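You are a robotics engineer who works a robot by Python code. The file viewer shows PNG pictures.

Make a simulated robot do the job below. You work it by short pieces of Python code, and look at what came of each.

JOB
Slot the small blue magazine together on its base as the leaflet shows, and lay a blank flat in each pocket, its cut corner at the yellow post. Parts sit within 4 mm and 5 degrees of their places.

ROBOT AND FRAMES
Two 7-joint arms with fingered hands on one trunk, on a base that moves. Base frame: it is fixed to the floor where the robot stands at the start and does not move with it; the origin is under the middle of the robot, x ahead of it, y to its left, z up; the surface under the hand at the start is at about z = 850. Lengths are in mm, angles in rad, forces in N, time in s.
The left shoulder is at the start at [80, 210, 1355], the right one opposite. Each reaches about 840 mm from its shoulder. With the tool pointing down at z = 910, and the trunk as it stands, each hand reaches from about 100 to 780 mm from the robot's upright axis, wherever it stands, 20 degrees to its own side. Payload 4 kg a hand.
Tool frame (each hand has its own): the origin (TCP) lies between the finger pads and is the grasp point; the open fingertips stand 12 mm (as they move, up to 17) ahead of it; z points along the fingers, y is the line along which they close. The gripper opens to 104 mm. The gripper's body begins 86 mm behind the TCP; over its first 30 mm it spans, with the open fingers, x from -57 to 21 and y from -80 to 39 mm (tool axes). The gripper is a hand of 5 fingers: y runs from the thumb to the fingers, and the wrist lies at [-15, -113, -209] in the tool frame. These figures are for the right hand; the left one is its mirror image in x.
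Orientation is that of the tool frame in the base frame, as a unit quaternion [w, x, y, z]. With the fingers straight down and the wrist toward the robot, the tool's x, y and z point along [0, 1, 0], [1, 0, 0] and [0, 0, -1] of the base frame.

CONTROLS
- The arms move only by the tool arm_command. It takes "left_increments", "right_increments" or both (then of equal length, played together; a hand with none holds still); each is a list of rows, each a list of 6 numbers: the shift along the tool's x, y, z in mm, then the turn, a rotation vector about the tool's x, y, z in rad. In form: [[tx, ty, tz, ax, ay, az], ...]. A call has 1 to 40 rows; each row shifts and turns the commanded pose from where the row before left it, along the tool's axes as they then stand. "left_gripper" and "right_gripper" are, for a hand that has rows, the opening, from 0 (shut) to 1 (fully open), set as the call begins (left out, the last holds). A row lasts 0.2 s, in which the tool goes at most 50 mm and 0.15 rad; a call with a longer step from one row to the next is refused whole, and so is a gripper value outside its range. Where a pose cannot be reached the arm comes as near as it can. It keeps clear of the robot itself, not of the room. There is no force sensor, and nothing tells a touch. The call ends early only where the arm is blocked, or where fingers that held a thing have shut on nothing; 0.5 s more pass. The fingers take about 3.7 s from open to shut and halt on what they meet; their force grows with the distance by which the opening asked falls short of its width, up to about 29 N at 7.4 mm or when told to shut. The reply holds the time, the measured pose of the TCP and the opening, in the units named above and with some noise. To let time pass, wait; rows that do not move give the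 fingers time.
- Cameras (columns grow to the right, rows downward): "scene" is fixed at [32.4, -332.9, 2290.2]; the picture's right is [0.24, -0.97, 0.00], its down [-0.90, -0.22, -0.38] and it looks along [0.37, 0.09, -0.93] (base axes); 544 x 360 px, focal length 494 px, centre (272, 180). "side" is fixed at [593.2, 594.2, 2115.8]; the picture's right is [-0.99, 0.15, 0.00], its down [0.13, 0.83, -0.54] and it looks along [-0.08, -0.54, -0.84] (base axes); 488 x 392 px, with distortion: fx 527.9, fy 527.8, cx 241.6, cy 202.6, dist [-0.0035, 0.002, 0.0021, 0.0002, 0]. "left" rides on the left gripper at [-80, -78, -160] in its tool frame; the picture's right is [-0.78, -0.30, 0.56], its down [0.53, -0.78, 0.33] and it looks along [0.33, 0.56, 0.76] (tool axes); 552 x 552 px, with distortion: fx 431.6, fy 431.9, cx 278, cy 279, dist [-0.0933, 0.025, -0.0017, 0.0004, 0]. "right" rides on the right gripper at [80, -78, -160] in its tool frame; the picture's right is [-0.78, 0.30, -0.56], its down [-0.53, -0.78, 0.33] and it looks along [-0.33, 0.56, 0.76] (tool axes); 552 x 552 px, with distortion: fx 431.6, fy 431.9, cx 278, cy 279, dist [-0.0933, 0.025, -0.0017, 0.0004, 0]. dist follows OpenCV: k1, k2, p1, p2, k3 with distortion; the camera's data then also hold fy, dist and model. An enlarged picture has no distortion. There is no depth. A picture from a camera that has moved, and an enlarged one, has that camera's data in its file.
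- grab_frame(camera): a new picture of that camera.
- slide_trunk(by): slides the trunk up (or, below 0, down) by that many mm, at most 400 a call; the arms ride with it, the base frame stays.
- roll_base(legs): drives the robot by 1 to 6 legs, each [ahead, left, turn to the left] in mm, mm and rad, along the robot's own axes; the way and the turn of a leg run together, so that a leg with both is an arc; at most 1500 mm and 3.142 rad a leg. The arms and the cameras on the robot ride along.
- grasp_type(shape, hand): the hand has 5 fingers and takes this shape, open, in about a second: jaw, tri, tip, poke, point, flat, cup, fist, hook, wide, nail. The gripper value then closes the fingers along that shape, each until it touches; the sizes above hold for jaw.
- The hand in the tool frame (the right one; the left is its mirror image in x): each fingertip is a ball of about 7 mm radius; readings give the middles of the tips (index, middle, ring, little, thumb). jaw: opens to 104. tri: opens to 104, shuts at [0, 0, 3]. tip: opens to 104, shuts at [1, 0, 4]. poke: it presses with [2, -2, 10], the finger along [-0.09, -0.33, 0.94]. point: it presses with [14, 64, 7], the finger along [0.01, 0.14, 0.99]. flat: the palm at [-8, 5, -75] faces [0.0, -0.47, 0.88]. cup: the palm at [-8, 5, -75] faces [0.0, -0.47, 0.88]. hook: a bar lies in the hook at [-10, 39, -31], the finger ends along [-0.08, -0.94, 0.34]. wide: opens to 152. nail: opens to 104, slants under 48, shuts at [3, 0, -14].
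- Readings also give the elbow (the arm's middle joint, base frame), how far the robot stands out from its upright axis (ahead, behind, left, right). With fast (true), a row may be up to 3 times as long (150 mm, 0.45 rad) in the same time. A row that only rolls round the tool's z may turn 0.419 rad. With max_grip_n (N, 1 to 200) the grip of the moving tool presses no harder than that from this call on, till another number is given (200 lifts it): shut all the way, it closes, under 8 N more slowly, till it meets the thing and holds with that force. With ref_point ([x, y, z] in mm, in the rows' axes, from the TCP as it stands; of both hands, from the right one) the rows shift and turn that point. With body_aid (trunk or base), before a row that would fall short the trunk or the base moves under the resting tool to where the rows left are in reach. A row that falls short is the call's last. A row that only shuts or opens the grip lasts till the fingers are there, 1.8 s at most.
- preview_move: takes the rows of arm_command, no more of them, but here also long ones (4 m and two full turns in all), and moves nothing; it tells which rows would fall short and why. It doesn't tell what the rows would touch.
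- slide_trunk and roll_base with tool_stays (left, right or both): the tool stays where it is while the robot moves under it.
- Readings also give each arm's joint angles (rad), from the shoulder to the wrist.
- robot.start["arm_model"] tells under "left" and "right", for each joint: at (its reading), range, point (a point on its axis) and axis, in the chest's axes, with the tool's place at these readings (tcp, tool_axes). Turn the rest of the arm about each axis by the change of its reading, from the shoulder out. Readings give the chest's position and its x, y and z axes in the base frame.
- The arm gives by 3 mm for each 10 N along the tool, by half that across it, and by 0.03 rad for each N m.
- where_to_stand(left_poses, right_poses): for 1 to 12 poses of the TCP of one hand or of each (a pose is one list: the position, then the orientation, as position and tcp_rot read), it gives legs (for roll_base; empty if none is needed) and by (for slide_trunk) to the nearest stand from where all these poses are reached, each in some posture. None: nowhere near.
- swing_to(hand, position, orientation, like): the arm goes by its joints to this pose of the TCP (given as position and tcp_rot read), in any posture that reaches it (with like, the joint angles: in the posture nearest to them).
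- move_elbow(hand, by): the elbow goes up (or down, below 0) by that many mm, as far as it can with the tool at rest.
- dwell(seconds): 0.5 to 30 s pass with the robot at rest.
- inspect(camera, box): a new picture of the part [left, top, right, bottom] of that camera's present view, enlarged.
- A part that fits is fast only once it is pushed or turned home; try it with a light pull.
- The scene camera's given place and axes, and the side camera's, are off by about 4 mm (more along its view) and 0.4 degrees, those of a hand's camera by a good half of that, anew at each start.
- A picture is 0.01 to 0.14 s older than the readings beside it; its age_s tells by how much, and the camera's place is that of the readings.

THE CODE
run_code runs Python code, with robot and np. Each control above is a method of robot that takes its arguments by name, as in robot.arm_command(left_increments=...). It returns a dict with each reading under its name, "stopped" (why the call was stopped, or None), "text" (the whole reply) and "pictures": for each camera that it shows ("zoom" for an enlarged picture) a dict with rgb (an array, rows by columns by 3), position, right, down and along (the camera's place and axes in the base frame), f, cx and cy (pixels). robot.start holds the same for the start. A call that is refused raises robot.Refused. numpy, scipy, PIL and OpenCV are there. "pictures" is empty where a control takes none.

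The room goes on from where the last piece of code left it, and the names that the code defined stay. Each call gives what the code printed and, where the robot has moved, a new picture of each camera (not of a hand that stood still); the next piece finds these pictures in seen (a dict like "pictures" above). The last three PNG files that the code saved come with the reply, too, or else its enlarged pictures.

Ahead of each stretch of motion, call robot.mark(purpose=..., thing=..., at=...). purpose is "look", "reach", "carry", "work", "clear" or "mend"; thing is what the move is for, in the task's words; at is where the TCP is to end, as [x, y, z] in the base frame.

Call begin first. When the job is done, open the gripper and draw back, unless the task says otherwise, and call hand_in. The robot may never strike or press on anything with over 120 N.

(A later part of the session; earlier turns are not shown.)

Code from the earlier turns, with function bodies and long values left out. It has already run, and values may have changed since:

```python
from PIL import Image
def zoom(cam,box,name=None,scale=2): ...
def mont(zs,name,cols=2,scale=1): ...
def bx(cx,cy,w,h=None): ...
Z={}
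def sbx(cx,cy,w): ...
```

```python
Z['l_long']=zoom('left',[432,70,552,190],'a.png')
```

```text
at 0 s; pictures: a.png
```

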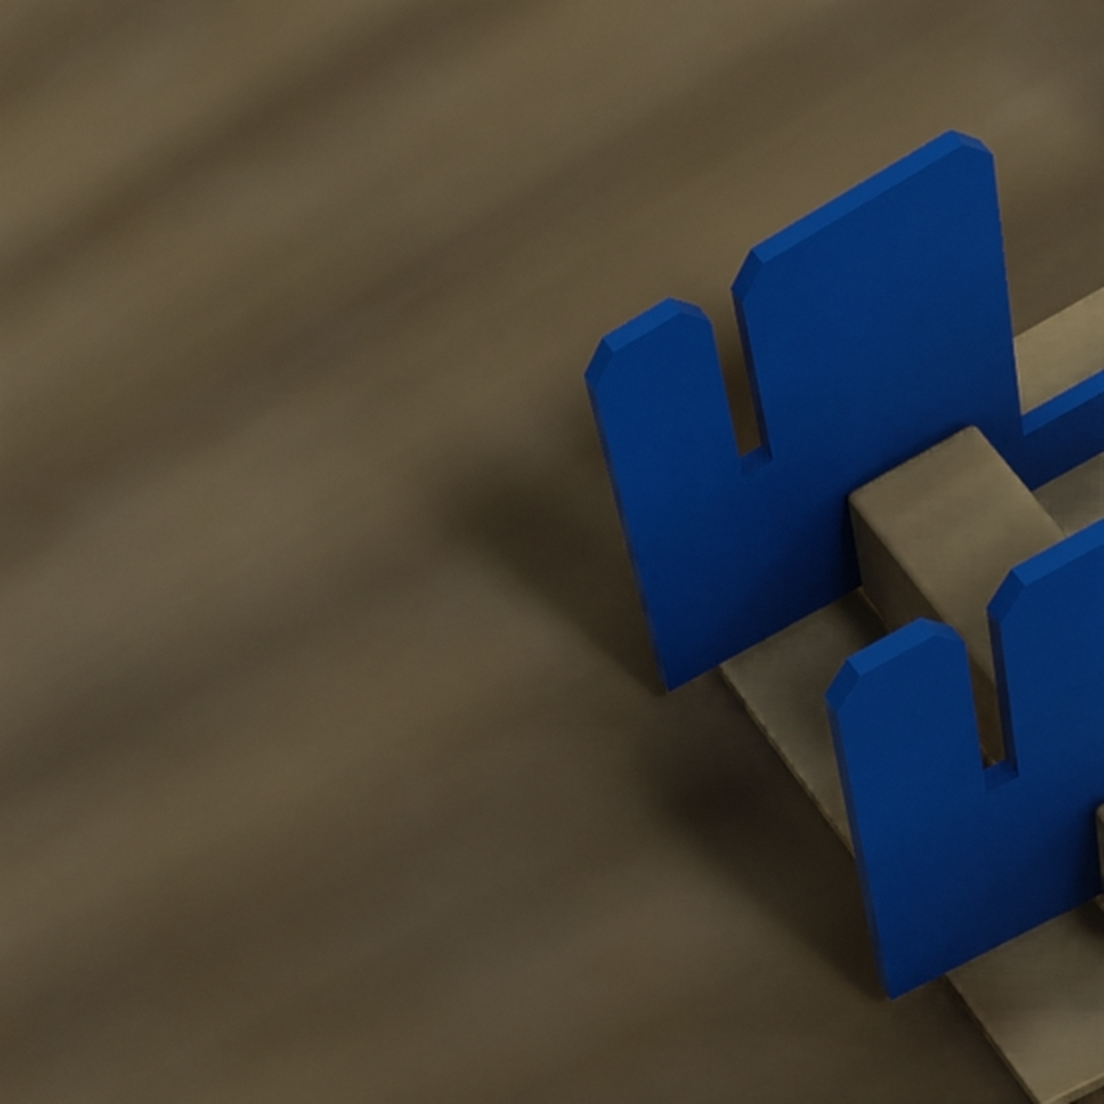

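```python
from scipy.spatial.transform import Rotation as Rot
from scipy.optimize import least_squares
import cv2
def camR(z):
    R=np.array([z['right'],z['down'],z['along']]).T
    U,S,Vt=np.linalg.svd(R);return U@Vt
camof={'sc':'scene','si':'side','r':'right','l':'left'}
CC={k:np.zeros(6) for k in camof}
def cam(key,cc=None):
    z=Z[key];c=(cc or CC)[key.split('_')[0]]
    R0=camR(z);R=R0@Rot.from_rotvec(c[3:]).as_matrix();p=np.array(z['position'])+R0@c[:3]
    return p,R,z['f'],z['cx'],z['cy']
def proj(key,P,cc=None,s=2):
    p,R,f,cx,cy=cam(key,cc);q=(np.asarray(P,float)-p)@R
    return np.stack([f*q[...,0]/q[...,2]+cx,f*q[...,1]/q[...,2]+cy],-1)*s
def ray(key,uv,cc=None,s=2):
    p,R,f,cx,cy=cam(key,cc);d=R@np.array([(uv[0]/s-cx)/f,(uv[1]/s-cy)/f,1]);return p,d/np.linalg.norm(d)
def onz(key,uv,zz,s=2):
    p,d=ray(key,uv,s=s);return p+d*(zz-p[2])/d[2]
def tri(obs,cc=None):
    A=np.zeros((3,3));b=np.zeros(3)
    for k,uv in obs.items():
        p,d=ray(k,uv,cc);M=np.eye(3)-np.outer(d,d);A+=M;b+=M@p
    return np.linalg.solve(A,b)
PT={
'bf1':{'si_blank':(166,214),'sc_blank':(773,174)},
'bf2':{'si_blank':(389,221),'sc_blank':(707,333)},
'bf3':{'si_blank':(370,469),'sc_blank':(473,232),'r_blank':(607,410)},
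'bf4':{'si_blank':(273,539),'sc_blank':(434,141),'r_blank':(587,242)},
'bf5':{'si_blank':(132,533),'sc_blank':(476,46),'r_blank':(684,98)},
'bn4':{'si_blank':(616,206),'sc_blank':(658,506),'r_blank':(779,955)},
'bn5':{'si_blank':(751,197),'sc_blank':(627,611)},
'bn1':{'si_blank':(786,516),'sc_blank':(309,511),'r_blank':(203,929)},
'bn2':{'si_blank':(558,530),'sc_blank':(361,341),'r_blank':(382,589)},
'bn3':{'si_blank':(535,284),'sc_blank':(611,417)},
'yr1':{'si_base':(407,79),'sc_base':(862,343),'r_base':(328,392)},
'yr2':{'si_base':(450,77),'sc_base':(846,377),'r_base':(229,510)},
'yr3':{'si_base':(408,115),'sc_base':(816,328),'r_base':(214,317)},
'yl1':{'si_base':(412,331),'sc_base':(566,235)},
'yl2':{'si_base':(457,330),'sc_base':(548,272)},
'yl3':{'si_base':(413,367),'sc_base':(521,221)},
'p_fr':{'si_base':(327,77),'r_base':(650,388)},
'p_nr':{'si_base':(639,69),'sc_base':(856,652)},
'p_fl':{'si_base':(331,738),'sc_base':(258,81)},
'e_fr':{'si_base':(363,57),'sc_base':(964,361),'r_base':(590,452)},
'e_nr':{'si_base':(602,51),'sc_base':(868,602)},
'boltr':{'si_base':(482,43),'r_base':(432,822),'sc_base':(957,509)},
'c1lf':{'si_cross':(192,577),'l_cross':(109,309),'sc_cross':(461,91)},
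'c1ln':{'si_cross':(206,577),'l_cross':(113,319),'sc_cross':(457,98)},
'c1rf':{'si_cross':(198,146),'l_cross':(555,85),'sc_cross':(729,184)},
'c1rn':{'si_cross':(212,146),'l_cross':(561,96),'sc_cross':(725,191)},
'c2lf':{'si_cross':(481,568),'l_cross':(203,579),'sc_cross':(374,249)},
'c2ln':{'si_cross':(496,568),'l_cross':(208,591),'sc_cross':(370,256)},
'c2rf':{'si_cross':(475,137),'l_cross':(693,363),'sc_cross':(645,346)},
'c2rn':{'si_cross':(489,137),'l_cross':(699,375),'sc_cross':(641,353)},
'c3lf':{'si_cross':(768,559),'l_cross':(310,888),'sc_cross':(283,413)},
'c3ln':{'si_cross':(783,559),'l_cross':(315,899),'sc_cross':(279,420)},
'c3rf':{'l_cross':(850,686),'sc_cross':(558,513)},
'crk_nl':{'si_cross':(880,624),'l_cross':(526,1058),'sc_cross':(329,583)},
'wf_lb':{'l_long':(669,692),'si_long':(396,735),'sc_long':(245,214)},
'wn_lb':{'l_long':(891,999),'si_long':(570,728),'sc_long':(173,367)},
'wf_lt':{'l_long':(604,337),'si_long':(358,617),'sc_long':(234,107)},
'wn_lt':{'l_long':(848,657),'si_long':(540,611),'sc_long':(159,264)},
'wf_m1':{'r_long':(358,108),'sc_long':(500,197)},
'wn_m1':{'r_long':(115,288),'sc_long':(429,357)},
'wf_m4':{'r_long':(617,311),'sc_long':(671,254),'si_long':(382,257)},
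'wn_m4':{'r_long':(402,502),'sc_long':(602,415),'si_long':(555,252)},
'wf_r1':{'r_long':(828,487),'sc_long':(812,306)},
'wn_r1':{'r_long':(635,687),'sc_long':(743,468)},
'wf_rt':{'r_long':(993,619),'si_long':(397,42)},
'wn_rt':{'r_long':(821,823),'si_long':(562,38)},
}
def BA(PT):
    names=list(PT);ks=list(camof)
    x0=np.concatenate([np.concatenate([CC[k] for k in ks])]+[tri(PT[n]) for n in names])
    sig={'sc':[3,3,5,.005,.005,.005],'si':[3,3,5,.005,.005,.005],'r':[1.5,1.5,2.5,.003,.003,.003],'l':[1.5,1.5,2.5,.003,.003,.003]}
    def res(x):
        cc={k:x[6*i:6*i+6] for i,k in enumerate(ks)};r=[cc[k]/np.array(sig[k]) for k in ks]
        for j,n in enumerate(names):
            P=x[24+3*j:27+3*j]
            for k,uv in PT[n].items(): r.append((proj(k,P,cc)-uv)/1.5)
        return np.concatenate(r)
    s=least_squares(res,x0,loss='soft_l1',x_scale='jac')
    cc={k:s.x[6*i:6*i+6] for i,k in enumerate(ks)}
    P={n:s.x[24+3*j:27+3*j] for j,n in enumerate(names)}
    return cc,P
np.set_printoptions(precision=2,suppress=True,linewidth=160)
cc,P=BA(PT)
for k in cc: print(k,cc[k][:3],np.degrees(cc[k][3:]))
for n in P: print(n,P[n],[np.round(np.linalg.norm(proj(k,P[n],cc)-uv),1) for k,uv in PT[n].items()])
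CC=cc
for k in Z: print(k,Z[k]['position'],Z[k]['along'],Z[k]['f'],Z[k]['cx'],Z[k]['cy'])
```

```text
sc [ 1.57 -0.44  1.69] [ 0.38  0.29 -0.05]
si [-0.11  1.84  0.86] [-0.27  0.09  0.03]
r [-0.18  0.59  2.06] [-0.02  0.02 -0.11]
l [-1.03 -0.06 -4.45] [0.05 0.01 0.04]
bf1 [ 567.23 -456.69  870.2 ] [np.float64(0.3), np.float64(0.4)]
bf2 [ 512.24 -446.52  869.42] [np.float64(0.4), np.float64(0.5)]
bf3 [ 526.89 -370.5   868.3 ] [np.float64(0.4), np.float64(0.4), np.float64(0.5)]
bf4 [ 552.72 -352.95  868.47] [np.float64(0.6), np.float64(0.6), np.float64(0.7)]
bf5 [ 586.15 -359.1   869.38] [np.float64(0.5), np.float64(0.9), np.float64(0.9)]
bn4 [ 455.42 -442.36  869.73] [np.float64(0.4), np.float64(1.1), np.float64(0.3)]
bn5 [ 421.41 -439.49  870.34] [np.float64(1.0), np.float64(1.2)]
bn1 [ 428.59 -340.94  868.15] [np.float64(0.5), np.float64(0.6), np.float64(0.5)]
bn2 [ 484.1  -344.5   868.93] [np.float64(0.2), np.float64(0.3), np.float64(0.3)]
bn3 [ 479.13 -423.07  867.04] [np.float64(1.5), np.float64(1.9)]
yr1 [ 516.55 -200.82  904.19] [np.float64(0.4), np.float64(0.2), np.float64(0.0)]
yr2 [ 500.26 -199.18  904.26] [np.float64(1.5), np.float64(10.3), np.float64(0.9)]
yr3 [ 518.57 -185.33  904.03] [np.float64(1.0), np.float64(2.2), np.float64(0.7)]
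yl1 [529.44 -95.53 904.29] [np.float64(0.9), np.float64(0.8)]
yl2 [514.65 -93.31 905.09] [np.float64(3.3), np.float64(1.9)]
yl3 [530.63 -80.06 905.62] [np.float64(0.8), np.float64(0.8)]
p_fr [ 543.57 -236.07  859.05] [np.float64(0.4), np.float64(0.1)]
p_nr [ 426.08 -221.33  859.42] [np.float64(0.6), np.float64(0.5)]
p_fl [576.09  32.59 857.11] [np.float64(0.1), np.float64(0.1)]
e_fr [ 529.47 -232.72  874.08] [np.float64(0.4), np.float64(0.8), np.float64(0.3)]
e_nr [ 440.01 -222.2   873.32] [np.float64(0.5), np.float64(0.4)]
boltr [ 483.12 -241.75  859.38] [np.float64(0.8), np.float64(0.7), np.float64(1.8)]
c1lf [641.97 227.89 924.19] [np.float64(1.2), np.float64(1.3), np.float64(0.7)]
c1ln [639.27 228.21 924.33] [np.float64(0.0), np.float64(0.4), np.float64(0.7)]
c1rf [630.81 134.76 924.7 ] [np.float64(0.3), np.float64(0.4), np.float64(0.3)]
c1rn [627.97 135.1  924.95] [np.float64(0.9), np.float64(0.6), np.float64(0.6)]
c2lf [582.34 235.22 924.3 ] [np.float64(0.7), np.float64(1.2), np.float64(0.7)]
c2ln [579.53 235.53 924.41] [np.float64(1.0), np.float64(0.2), np.float64(1.1)]
c2rf [571.09 141.88 924.61] [np.float64(0.4), np.float64(0.6), np.float64(0.9)]
c2rn [568.35 142.26 925.05] [np.float64(1.3), np.float64(1.0), np.float64(0.7)]
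c3lf [522.8  242.63 924.48] [np.float64(1.3), np.float64(0.5), np.float64(0.7)]
c3ln [520.24 242.9  924.65] [np.float64(1.5), np.float64(2.6), np.float64(0.8)]
c3rf [511.29 149.27 925.42] [np.float64(0.2), np.float64(0.5)]
crk_nl [496.61 238.71 850.89] [np.float64(0.2), np.float64(0.4), np.float64(0.7)]
wf_lb [727.38   0.6  854.54] [np.float64(0.4), np.float64(2.0), np.float64(0.4)]
wn_lb [667.7    7.76 854.78] [np.float64(0.5), np.float64(0.8), np.float64(0.9)]
wf_lt [728.75  -2.38 926.45] [np.float64(0.6), np.float64(18.3), np.float64(0.9)]
wn_lt [669.3    4.92 926.8 ] [np.float64(0.4), np.float64(18.5), np.float64(1.0)]
wf_m1 [723.25 -91.06 916.5 ] [np.float64(0.2), np.float64(0.4)]
wn_m1 [661.61 -84.64 919.68] [np.float64(0.1), np.float64(0.1)]
wf_m4 [ 712.74 -148.85  924.1 ] [np.float64(0.7), np.float64(3.3), np.float64(0.4)]
wn_m4 [ 652.95 -141.48  924.74] [np.float64(1.2), np.float64(4.8), np.float64(1.7)]
wf_r1 [ 703.81 -198.14  927.76] [np.float64(1.0), np.float64(1.9)]
wn_r1 [ 642.89 -190.69  931.43] [np.float64(0.4), np.float64(0.8)]
wf_rt [ 701.14 -238.41  924.98] [np.float64(0.3), np.float64(0.6)]
wn_rt [ 642.02 -230.91  925.5 ] [np.float64(0.1), np.float64(0.3)]
sc_base [  32.4 -332.9 2290.2] [ 0.37  0.09 -0.93] 2225.5 461.0 67.5
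sc_long [  32.4 -332.9 2290.2] [ 0.37  0.09 -0.93] 2425.6 370.1 327.1
sc_cross [  32.4 -332.9 2290.2] [ 0.37  0.09 -0.93] 2425.6 870.4 278.1
si_base [ 593.2  594.2 2115.8] [-0.08 -0.54 -0.84] 1981.8 268.7 63.1
si_long [ 593.2  594.2 2115.8] [-0.08 -0.54 -0.84] 1979.0 523.8 70.8
si_cross [ 593.2  594.2 2115.8] [-0.08 -0.54 -0.84] 2864.8 350.3 -538.1
si_blank [ 593.2  594.2 2115.8] [-0.08 -0.54 -0.84] 3214.4 357.2 516.4
sc_blank [  32.4 -332.9 2290.2] [ 0.37  0.09 -0.93] 2425.6 -2.7 -65.2
r_blank [ 436.1 -197.9 1339.1] [ 0.55 -0.33 -0.76] 1221.8 568.3 -259.0
r_long [ 436.1 -197.9 1339.1] [ 0.55 -0.33 -0.76] 1174.6 792.8 429.0
r_base [ 436.1 -197.9 1339.1] [ 0.55 -0.33 -0.76] 1546.9 1052.2 -141.5
l_cross [ 407.7  133.2 1331.9] [ 0.56  0.33 -0.76] 1192.5 -158.1 142.2
l_long [ 407.7  133.2 1331.9] [ 0.56  0.33 -0.76] 1800.1 -651.9 921.7
at 0 s; pictures: none, as the robot has not moved
```

```python
from PIL import ImageDraw
def ortho(key,O,a,b,ra,rb,ppm=6,grid=10,name=None):
    O=np.array(O,float);a=np.array(a,float);b=np.array(b,float)
    A=np.arange(ra[0],ra[1],1/ppm)+.5/ppm;B=np.arange(rb[1],rb[0],-1/ppm)-.5/ppm
    G=O+A[None,:,None]*a+B[:,None,None]*b
    uv=proj(key,G,s=1)-.5
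    im=cv2.remap(Z[key]['rgb'],uv[...,0].astype('f4'),uv[...,1].astype('f4'),cv2.INTER_CUBIC)
    im=Image.fromarray(im);d=ImageDraw.Draw(im,'RGBA')
    if grid:
        for x in np.arange(np.ceil(ra[0]/grid)*grid,ra[1],grid):
            d.line([((x-ra[0])*ppm,0),((x-ra[0])*ppm,im.height)],fill=(255,255,255,50));d.text(((x-ra[0])*ppm+2,2),'%g'%x,fill=(255,255,0))
        for y in np.arange(np.ceil(rb[0]/grid)*grid,rb[1],grid):
            d.line([(0,(rb[1]-y)*ppm),(im.width,(rb[1]-y)*ppm)],fill=(255,255,255,50));d.text((2,(rb[1]-y)*ppm+2),'%g'%y,fill=(255,255,0))
    if name: im.save(name)
    return im
def stack(ims,name,horiz=False):
    if horiz:
        M=Image.new('RGB',(sum(i.width for i in ims),max(i.height for i in ims)));x=0
        for i in ims: M.paste(i,(x,0));x+=i.width
    else:
        M=Image.new('RGB',(max(i.width for i in ims),sum(i.height for i in ims)));y=0
        for i in ims: M.paste(i,(0,y));y+=i.height
    M.save(name)
th=np.radians(-6.9);ex=np.array([np.cos(th),np.sin(th),0]);ey=np.array([-np.sin(th),np.cos(th),0]);ez=np.array([0,0,1.])
O=P['wf_lb']
stack([ortho(k,O,-ey,ez,(-10,255),(-8,78)) for k in ['l_long','sc_long','r_long']],'a.png')
O=P['c1ln']
stack([ortho(k,O,-ey,ez,(-10,105),(-78,8),ppm=7) for k in ['l_cross','sc_cross']],'b.png',True)
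Ob=(P['p_nr']+P['p_fl'])/2;print(Ob)
for n,o in {'blk':{'si_base':(633,555),'sc_base':(266,368)},'blk2':{'si_base':(607,121),'sc_base':(760,554)},'blk3':{'si_base':(363,128),'sc_base':(858,310),'r_base':(351,278)}}.items(): print(n,tri(o))
```

```text
[501.09 -94.37 858.26]
blk [465.74  -7.51 884.31]
blk2 [ 444.46 -184.54  883.4 ]
blk3 [ 534.14 -194.99  884.37]
at 0 s; pictures: a.png, b.png
```

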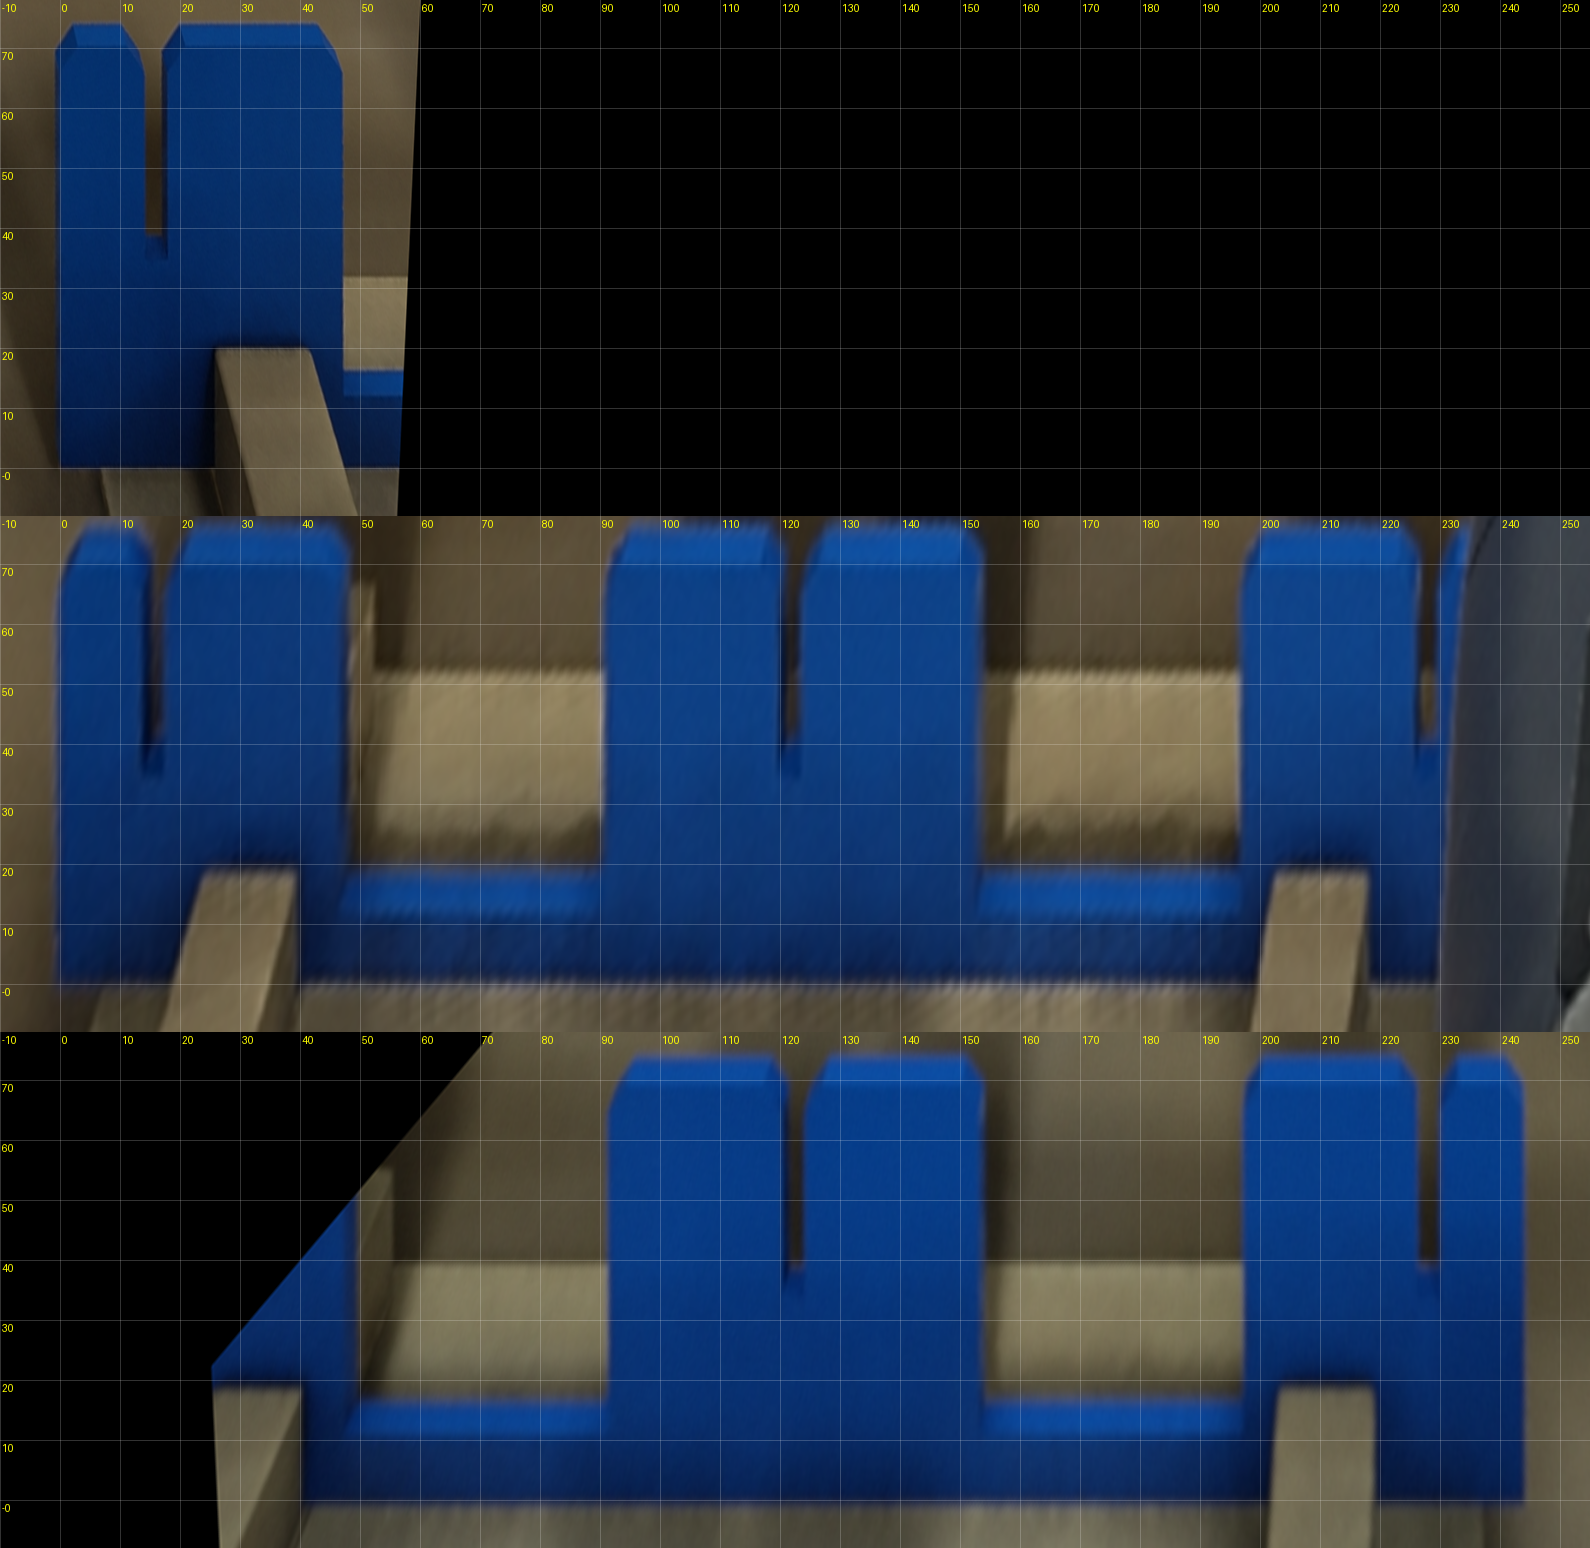

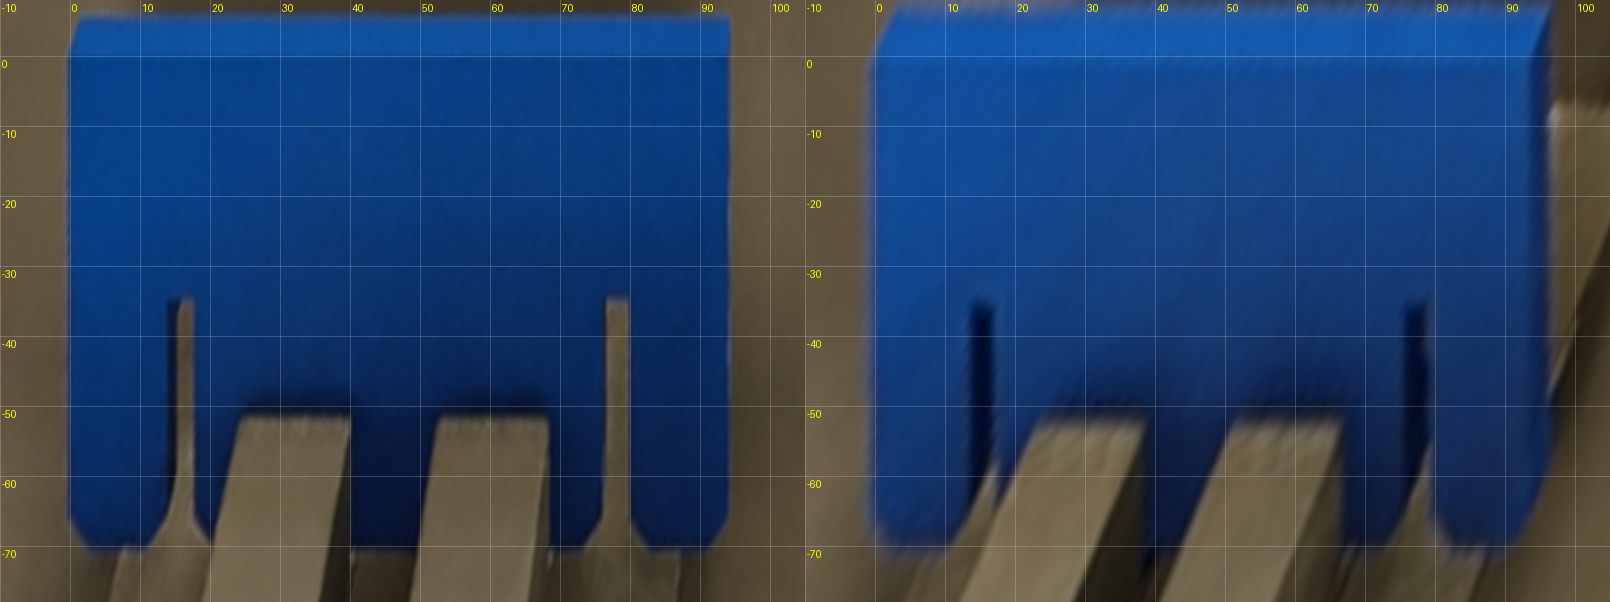

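```python
Z['si_b1']=zoom('side',sbx(235,212,75))
Z['si_b2']=zoom('side',sbx(235,260,75))
Z['sc_b1']=zoom('scene',bx(210,198,85))
Z['sc_b2']=zoom('scene',bx(250,212,85))
Z['r_b2']=zoom('right',[0,330,100,430])
O=np.array([501.1,-94.4,884.2])
stack([ortho(k,O,-ey,ex,(-150,150),(-65,65),ppm=5) for k in ['si_base','sc_base']],'a.png')
stack([ortho(k,O,-ey,ex,(70,145),(-55,55),ppm=8,grid=5) for k in ['si_b1','sc_b2','r_base']],'b.png',True)
Image.fromarray(Z['si_b2']['rgb']).resize((488*3,392*3),Image.LANCZOS).save('c.png')
```

```text
at 0 s; pictures: a.png, b.png, c.png
```

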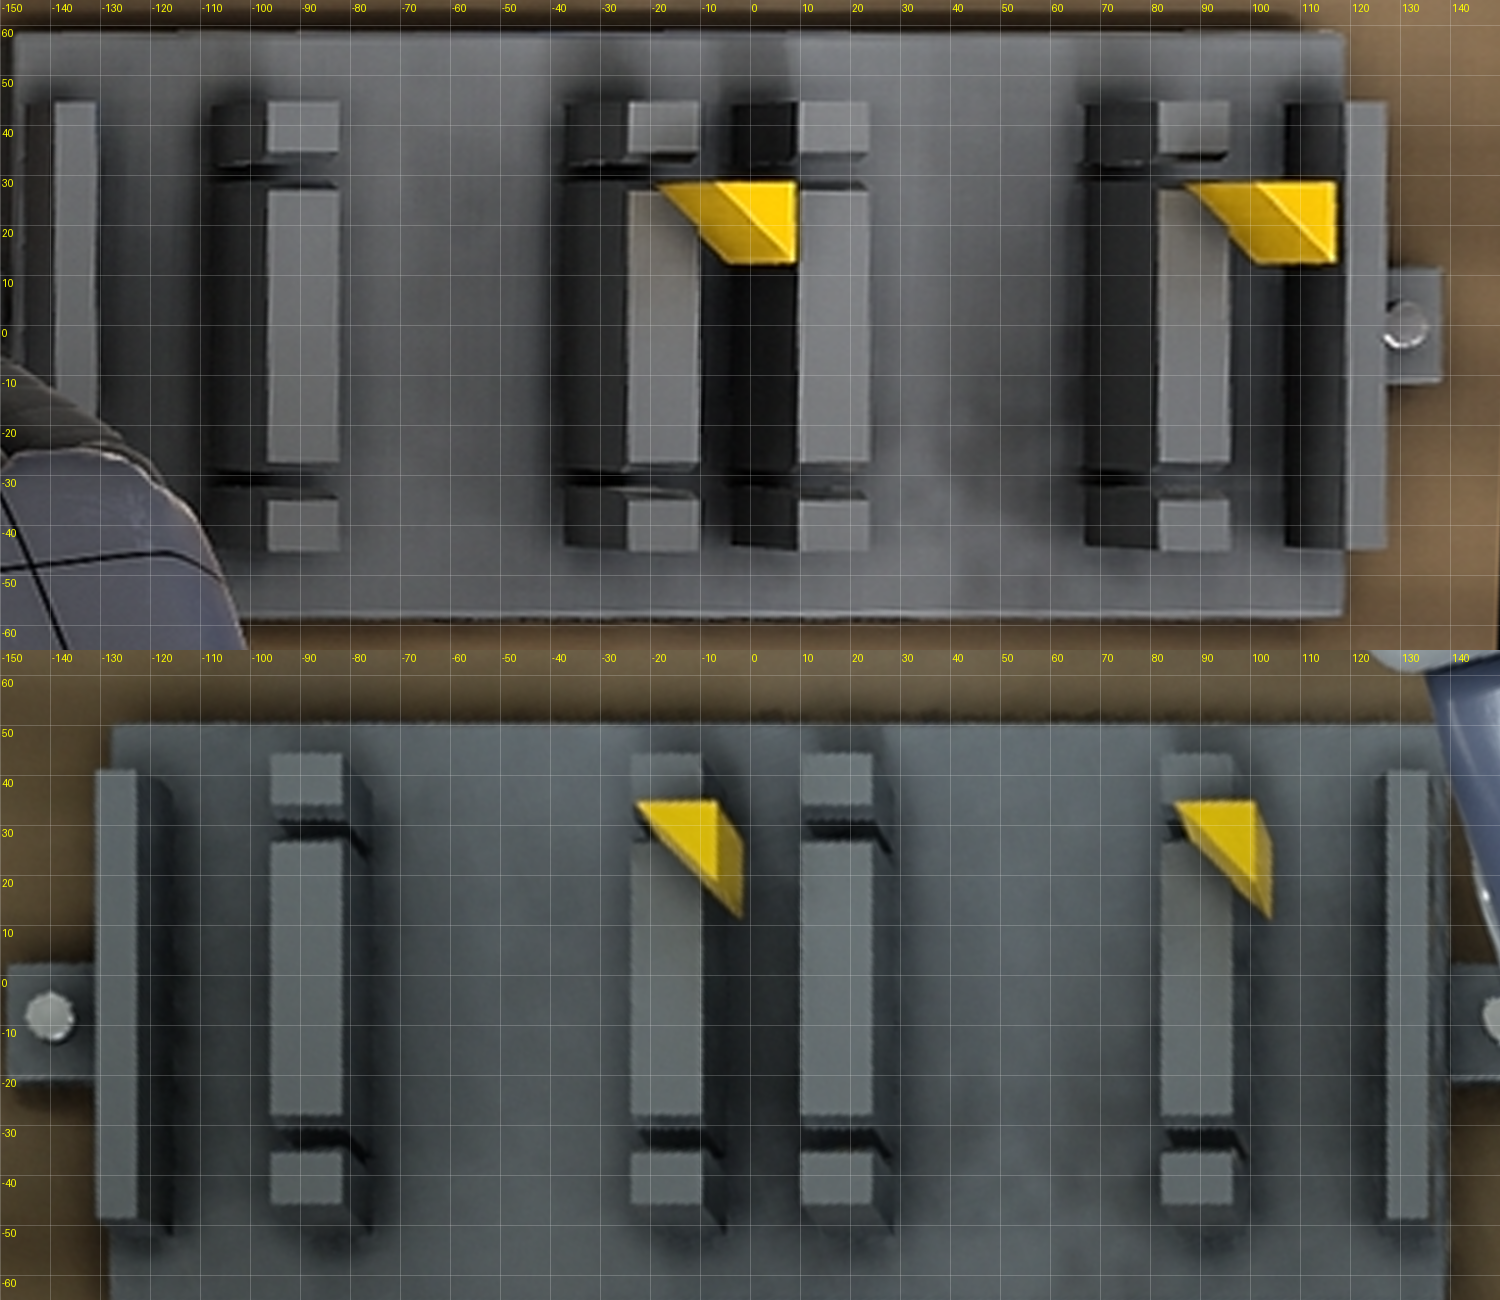

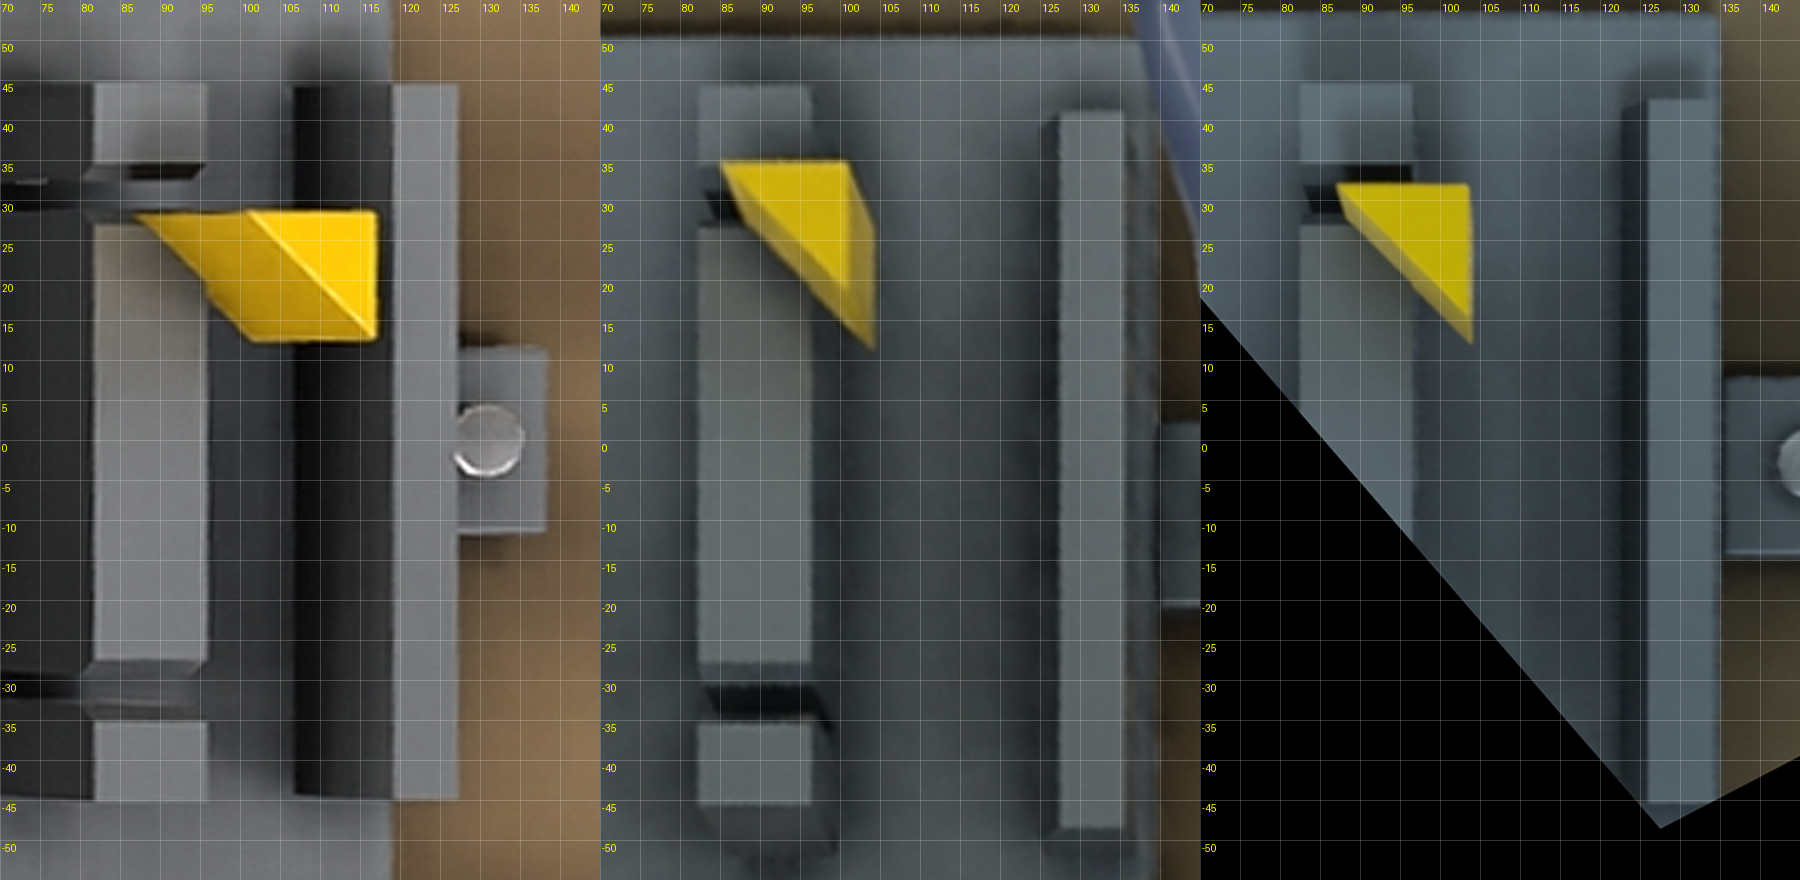

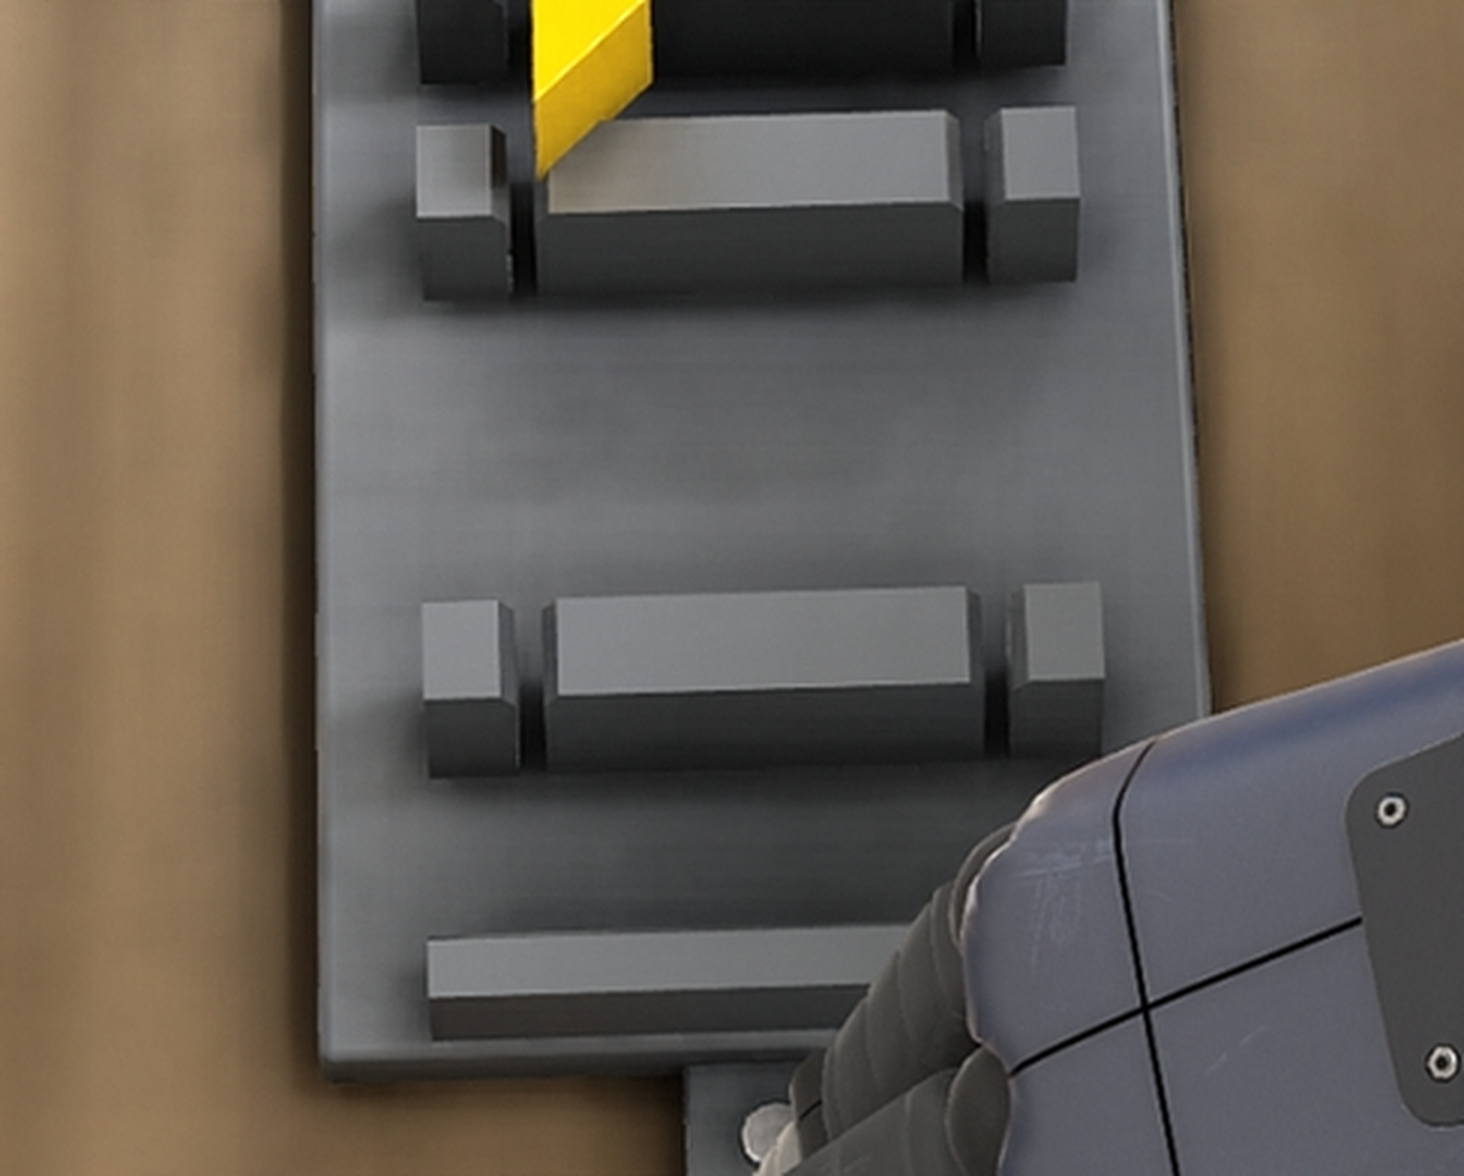

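```python
from scipy.ndimage import map_coordinates, gaussian_filter1d
class Mdl:
    def __init__(s,kind): s.faces=[];s.edges=[];s.kind=kind
    def prism(s,poly,axes,c0,c1):
        poly=np.array(poly,float);n=len(poly)
        if np.sum(poly[:,0]*np.roll(poly[:,1],-1)-poly[:,1]*np.roll(poly[:,0],-1))<0: poly=poly[::-1]
        I=np.eye(3);a,b=I[axes[0]],I[axes[1]];c=I[3-axes[0]-axes[1]]
        V0=poly[:,:1]*a+poly[:,1:]*b+c0*c;V1=V0+(c1-c0)*c
        s.faces+=[(V0,-c),(V1,c)];N=[]
        for i in range(n):
            d=poly[(i+1)%n]-poly[i];m=d[1]*a-d[0]*b;N.append(m/np.linalg.norm(m))
        for i in range(n):
            j=(i+1)%n
            s.faces.append((np.array([V0[i],V0[j],V1[j],V1[i]]),N[i]))
            s.edges+=[(V0[i],V0[j],N[i],-c),(V1[i],V1[j],N[i],c),(V0[i],V1[i],N[i-1],N[i])]
        return s
    def samples(s,step=3):
        o=[]
        for A,B,n1,n2 in s.edges:
            L=np.linalg.norm(B-A)
            if L<4.2: continue
            k=max(1,int((L-2)/step));t=(B-A)/L
            for x in (np.linspace(1.5,L-1.5,k) if k>1 else [L/2]): o.append([A+t*x,t,n1,n2])
        s.S=np.array(o);return s
def mkwall(w=1.85):
    p=[(-122,0),(122,0)]
    tabs=[(122,106+w,0,35),(106-w,75,35,12),(31,w,12,35),(-w,-31,35,12),(-75,-106+w,12,35),(-106-w,-122,35,0)]
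    for a,b,za,zb in tabs:
        if za: p.append((a,za))
        p+=[(a,66),(a-3,70),(b+3,70),(b,66)]
        if zb: p.append((b,zb))
    return Mdl('blue').prism(p,(1,2),-1.5,1.5).samples()
def mkcross(w=1.85):
    p=[(47,70),(-47,70)]
    for a,b,za,zb in [(-47,-31-w,0,35.5),(-31+w,31-w,35.5,35.5),(31+w,47,35.5,0)]:
        if za: p.append((a,za))
        p+=[(a,4),(a+3,0),(b-3,0),(b,4)]
        if zb: p.append((b,zb))
    return Mdl('blue').prism(p,(1,2),-1.5,1.5).samples()
def mkblank(W=28,L=50,c=22,t=4):
    return Mdl('grey').prism([(-W,-L),(W-c,-L),(W,-L+c),(W,L),(-W,L)],(0,1),-t,0).samples()
def mkbase():
    m=Mdl('grey')
    for u in(-89,-17,17,89):
        m.prism([(-29.2,0),(29.2,0),(29.2,23),(27.2,26),(-27.2,26),(-29.2,23)],(0,2),u-7,u+7)
        for sg in(-1,1): m.prism([(sg*32.8,0),(sg*44.8,0),(sg*44.8,26),(sg*34.8,26),(sg*32.8,23)],(0,2),u-7,u+7)
    for sg in(-1,1): m.prism([(sg*122.5,0),(sg*134.5,0),(sg*134.5,16),(sg*126.3,16),(sg*122.5,10)],(1,2),-45,45)
    for u in(0,-106): m.prism([(29,u+2.2),(29,u+18.5),(12.7,u+2.2)],(0,1),24,46)
    return m.samples()
MW,MC,MB,MBASE=mkwall(),mkcross(),mkblank(),mkbase()
def Rz(d): return Rot.from_euler('z',d,degrees=True).as_matrix()
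OBJ={'base':[MBASE,np.array([501.0,-94.4,858.3]),Rz(-6.9)]}
for n,k in(('wf','wf_lb'),('wn','wn_lb')): OBJ[n]=[MW,P[k]-121.5*ey+1.5*ex,Rz(-6.9)]
for n in('c1','c2','c3'): OBJ[n]=[MC,P[n+'ln']-46.6*ey+1.5*ex-70*ez,Rz(-6.9)]
OBJ['bf']=[MB,np.r_[((P['bf2']+P['bf5'])/2)[:2],869],Rz(169)]
OBJ['bn']=[MB,np.r_[((P['bn2']+P['bn5'])/2)[:2],869],Rz(-4)]
def occluded(C,Pw):
    occ=np.zeros(len(Pw),bool)
    for n,(m,t,R) in OBJ.items():
        c=(C-t)@R;p=(Pw-t)@R;d=p-c;L=np.linalg.norm(d,axis=1)
        for V,N in m.faces:
            if (c-V[0])@N<=0: continue
            den=d@N;s=((V[0]-c)@N)/np.where(abs(den)<1e-9,1e-9,den)
            ok=(s>0)&((1-s)*L>0.6)&~occ
            if not ok.any(): continue
            ax=[i for i in range(3) if i!=np.argmax(abs(N))];idx=np.where(ok)[0]
            q=(c+s[idx,None]*d[idx])[:,ax];W=V[:,ax]
            bb=np.all((q>=W.min(0))&(q<=W.max(0)),1)
            if not bb.any(): continue
            idx=idx[bb];q=q[bb];W2=np.roll(W,-1,0)
            cr=((W[None,:,1]>q[:,None,1])!=(W2[None,:,1]>q[:,None,1]))&(q[:,None,0]<(W2[:,0]-W[:,0])*(q[:,None,1]-W[:,1])/(W2[:,1]-W[:,1]+1e-12)+W[:,0])
            occ[idx[cr.sum(1)%2==1]]=True
    return occ
def vis(key,n,sil=None):
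    m,t,R=OBJ[n];C=cam(key)[0];S=m.S;Pw=S[:,0]@R.T+t;v=(C-t)@R-S[:,0]
    f1=(S[:,2]*v).sum(1)>0;f2=(S[:,3]*v).sum(1)>0
    sil=(m.kind=='blue') if sil is None else sil
    ok=(f1^f2) if sil else (f1|f2)
    uv=proj(key,Pw,s=1);h,w=Z[key]['rgb'].shape[:2]
    ok&=(uv[:,0]>4)&(uv[:,0]<w-4)&(uv[:,1]>4)&(uv[:,1]<h-4)&((Pw-C)@cam(key)[1][:,2]>10)
    i=np.where(ok)[0]
    if len(i): i=i[~occluded(C,Pw[i])]
    return i,Pw[i],uv[i]
def match(key,n,rad):
    m,t,R=OBJ[n];i,Pw,uv=vis(key,n)
    if len(i)==0: return None
    S=m.S[i];T=proj(key,Pw+.5*S[:,1]@R.T,s=1)-uv;T/=np.linalg.norm(T,axis=1)[:,None]
    N=np.stack([T[:,1],-T[:,0]],1)
    o=proj(key,Pw+.3*(S[:,2]+S[:,3])@R.T,s=1)-uv;N*=np.sign((o*N).sum(1)+1e-9)[:,None]
    ss=np.arange(-rad-3,rad+3.01,.25);img=Z[key]['rgb'].astype(float)
    G=uv[:,None,None,:]+ss[None,:,None,None]*N[:,None,None,:]+np.array([-1.5,-.5,.5,1.5])[None,None,:,None]*T[:,None,None,:]-.5
    pr=np.stack([map_coordinates(img[...,c],[G[...,1],G[...,0]],order=1,mode='nearest').mean(2) for c in range(3)],-1)
    g=gaussian_filter1d(pr,2.5,axis=1,order=1)*4
    if m.kind=='blue':
        sc=-(g[...,2]-g[...,0]);thr=6
        sat=(pr[...,2]-pr[...,0])/(pr[...,2]+pr[...,0]+10)
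        sc=sc*((np.roll(sat,8,1)>.3)&(np.roll(sat,-10,1)<.3))
    else: sc=np.linalg.norm(g,axis=2);thr=4
    sc2=sc*np.exp(-.5*(ss/rad)**2)*(abs(ss)<=rad)
    j=sc2.argmax(1);ar=np.arange(len(j))
    for _ in range(4): j=np.clip(j+(sc[ar,j+1]>sc[ar,j]).astype(int)-(sc[ar,j-1]>sc[ar,j]).astype(int),1,len(ss)-2)
    a,b,c=sc[ar,j-1],sc[ar,j],sc[ar,j+1];ok=(b>thr)&(b>=a)&(b>=c)&(abs(ss[j])<=rad)&(a>0)&(c>0)
    off=ss[j]+.125*(a-c)/np.minimum(a-2*b+c,-1e-6)
    if ok.sum()==0: return None
    return S[ok,0],(uv+off[:,None]*N)[ok],N[ok]
SIG={'sc':[3,3,5,.005,.005,.005],'si':[3,3,5,.005,.005,.005]}
CPR={}
def fit(keys,free,fixed=(),cams=(),rads=(5,3,2,1.5),flat=(),verbose=True,osig=None):
    o0={n:(OBJ[n][1].copy(),OBJ[n][2].copy()) for n in free}
    for rad in rads:
        M=[(k,n,match(k,n,rad)) for k in keys for n in list(free)+list(fixed)];M=[x for x in M if x[2] is not None]
        def unpack(x):
            cc=dict(CC);ob={n:(OBJ[n][1],OBJ[n][2]) for n in OBJ}
            for i,c in enumerate(cams): cc[c]=x[6*i:6*i+6]*[1,1,1,.01,.01,.01]
            for i,n in enumerate(free):
                y=x[6*(len(cams)+i):][:6];ob[n]=(OBJ[n][1]+y[:3],Rot.from_rotvec(y[3:]*.01).as_matrix()@OBJ[n][2])
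            return cc,ob
        def er(cc,ob): return [((proj(k,p@ob[n][1].T+ob[n][0],cc,1)-q)*N).sum(1) for k,n,(p,q,N) in M]
        def res(x):
            cc,ob=unpack(x);e=np.concatenate(er(cc,ob));c=max(.4,rad/5)
            r=[np.sign(e)*np.sqrt(np.log1p((e/c)**2))*c/.8]
            for cn in cams:
                mu,sg=CPR.get(cn,(np.zeros(6),SIG.get(cn,[1.5,1.5,2.5,.003,.003,.003])));r.append((cc[cn]-mu)/np.array(sg))
            for n in free:
                if n in flat: r.append(ob[n][1][:2,2]/.0005)
                sg=osig or (20,.3)
                r.append((ob[n][0]-o0[n][0])/sg[0]);r.append(Rot.from_matrix(ob[n][1]@o0[n][1].T).as_rotvec()/sg[1])
            return np.concatenate(r)
        x0=np.concatenate([CC[c]*[1,1,1,100,100,100] for c in cams]+[np.zeros(6*len(free))])
        s=least_squares(res,x0,max_nfev=15,diff_step=None);cc,ob=unpack(s.x)
        for c in cams: CC[c]=cc[c]
        for n in free: OBJ[n][1],OBJ[n][2]=ob[n]
    if verbose:
        if verbose>1 or len(M)<16: print('; '.join('%s/%s %d %.2f'%(k,n,len(e),np.median(abs(e))) for (k,n,_),e in zip(M,er(cc,ob))))
        for c in cams: print('cam',c,CC[c][:3],np.degrees(CC[c][3:]))
        for n in free: show(n)
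def show(n):
    _,t,R=OBJ[n];_,tb,Rb=OBJ['base']
    print(n,t,'ypr',Rot.from_matrix(R).as_euler('ZYX',degrees=True),'| in base',(t-tb)@Rb,Rot.from_matrix(Rb.T@R).as_euler('ZYX',degrees=True))
def overlay(key,names=None,s=2,name=None):
    im=Image.fromarray(Z[key]['rgb']);im=im.resize((int(im.width*s),int(im.height*s)),Image.LANCZOS);d=ImageDraw.Draw(im)
    for n in names or OBJ:
        for u,v in vis(key,n)[2]*s: d.rectangle([u-1,v-1,u,v],fill=(255,40,40) if OBJ[n][0].kind=='blue' else (0,255,0))
    if name: im.save(name)
    return im
import time;t0=time.time()
K0=list(Z)
fit(K0,list(OBJ),cams=['sc','si','r','l'],rads=(3,2,1.5),flat=['base','bf','bn'],verbose=2)
print(time.time()-t0)
stack([overlay('si_base'),overlay('si_blank')],'a.png',True);overlay('sc_base',name='b.png');overlay('r_long',name='c.png')
```

```text
sc_base/base 855 0.33; sc_base/wn 22 0.13; sc_long/base 60 0.24; sc_long/wf 254 0.14; sc_long/wn 219 0.17; sc_cross/base 99 0.56; sc_cross/c1 90 0.08; sc_cross/c2 88 0.08; sc_cross/c3 90 0.10; si_base/base 889 0.24; si_base/wn 177 0.11; si_long/base 403 0.26; si_long/wf 185 0.09; si_long/wn 182 0.11; si_cross/c1 71 0.06; si_cross/c2 70 0.09; si_cross/c3 54 0.16; si_blank/bf 138 0.20; si_blank/bn 136 0.12; sc_blank/base 24 0.42; sc_blank/bf 108 0.21; sc_blank/bn 102 0.20; r_blank/bf 76 0.31; r_blank/bn 102 0.17; r_long/wf 223 0.10; r_long/wn 194 0.17; r_base/base 205 0.66; l_cross/c1 115 0.14; l_cross/c2 116 0.10; l_cross/c3 92 0.07; l_long/wf 80 0.11; l_long/wn 53 0.15; si_b1/base 528 0.29; si_b2/base 410 0.37; sc_b1/base 592 0.30; sc_b2/base 571 0.31; r_b2/base 128 0.48
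cam sc [ 1.98 -5.37  2.16] [0.14 0.21 0.04]
cam si [-2.69  4.18  1.28] [-0.23  0.27 -0.01]
cam r [0.19 1.39 1.15] [-0.02 -0.27 -0.02]
cam l [-0.51  0.9  -3.78] [-0.05 -0.07  0.12]
base [499.02 -93.01 857.31] ypr [-6.97 -0.01  0.02] | in base [0. 0. 0.] [0. 0. 0.]
wf [ 712.43 -118.94  853.68] ypr [-6.95  0.17  0.05] | in base [214.98   0.14  -3.69] [0.01 0.19 0.04]
wn [ 652.92 -111.71  853.79] ypr [-6.95  0.15  0.04] | in base [155.03   0.11  -3.56] [0.01 0.16 0.02]
c1 [633.33 182.92 854.28] ypr [-7.    0.26 -0.09] | in base [ 99.85 290.18  -3.14] [-0.03  0.27 -0.1 ]
c2 [573.83 190.27 854.28] ypr [-6.97  0.27 -0.04] | in base [ 39.9  290.26  -3.12] [ 0.    0.29 -0.05]
c3 [514.11 197.44 854.82] ypr [-6.94  0.28 -0.06] | in base [-20.25 290.14  -2.57] [ 0.02  0.29 -0.07]
bf [ 547.   -401.13  869.  ] ypr [169.03   0.01   0.01] | in base [  85.   -300.02   11.77] [176.    -0.01   0.03]
bn [ 450.78 -390.4   869.32] ypr [-3.93  0.   -0.01] | in base [ -11.81 -301.04   12.11] [ 3.04  0.02 -0.03]
9.421043157577515
at 0 s; pictures: a.png, b.png, c.png
```

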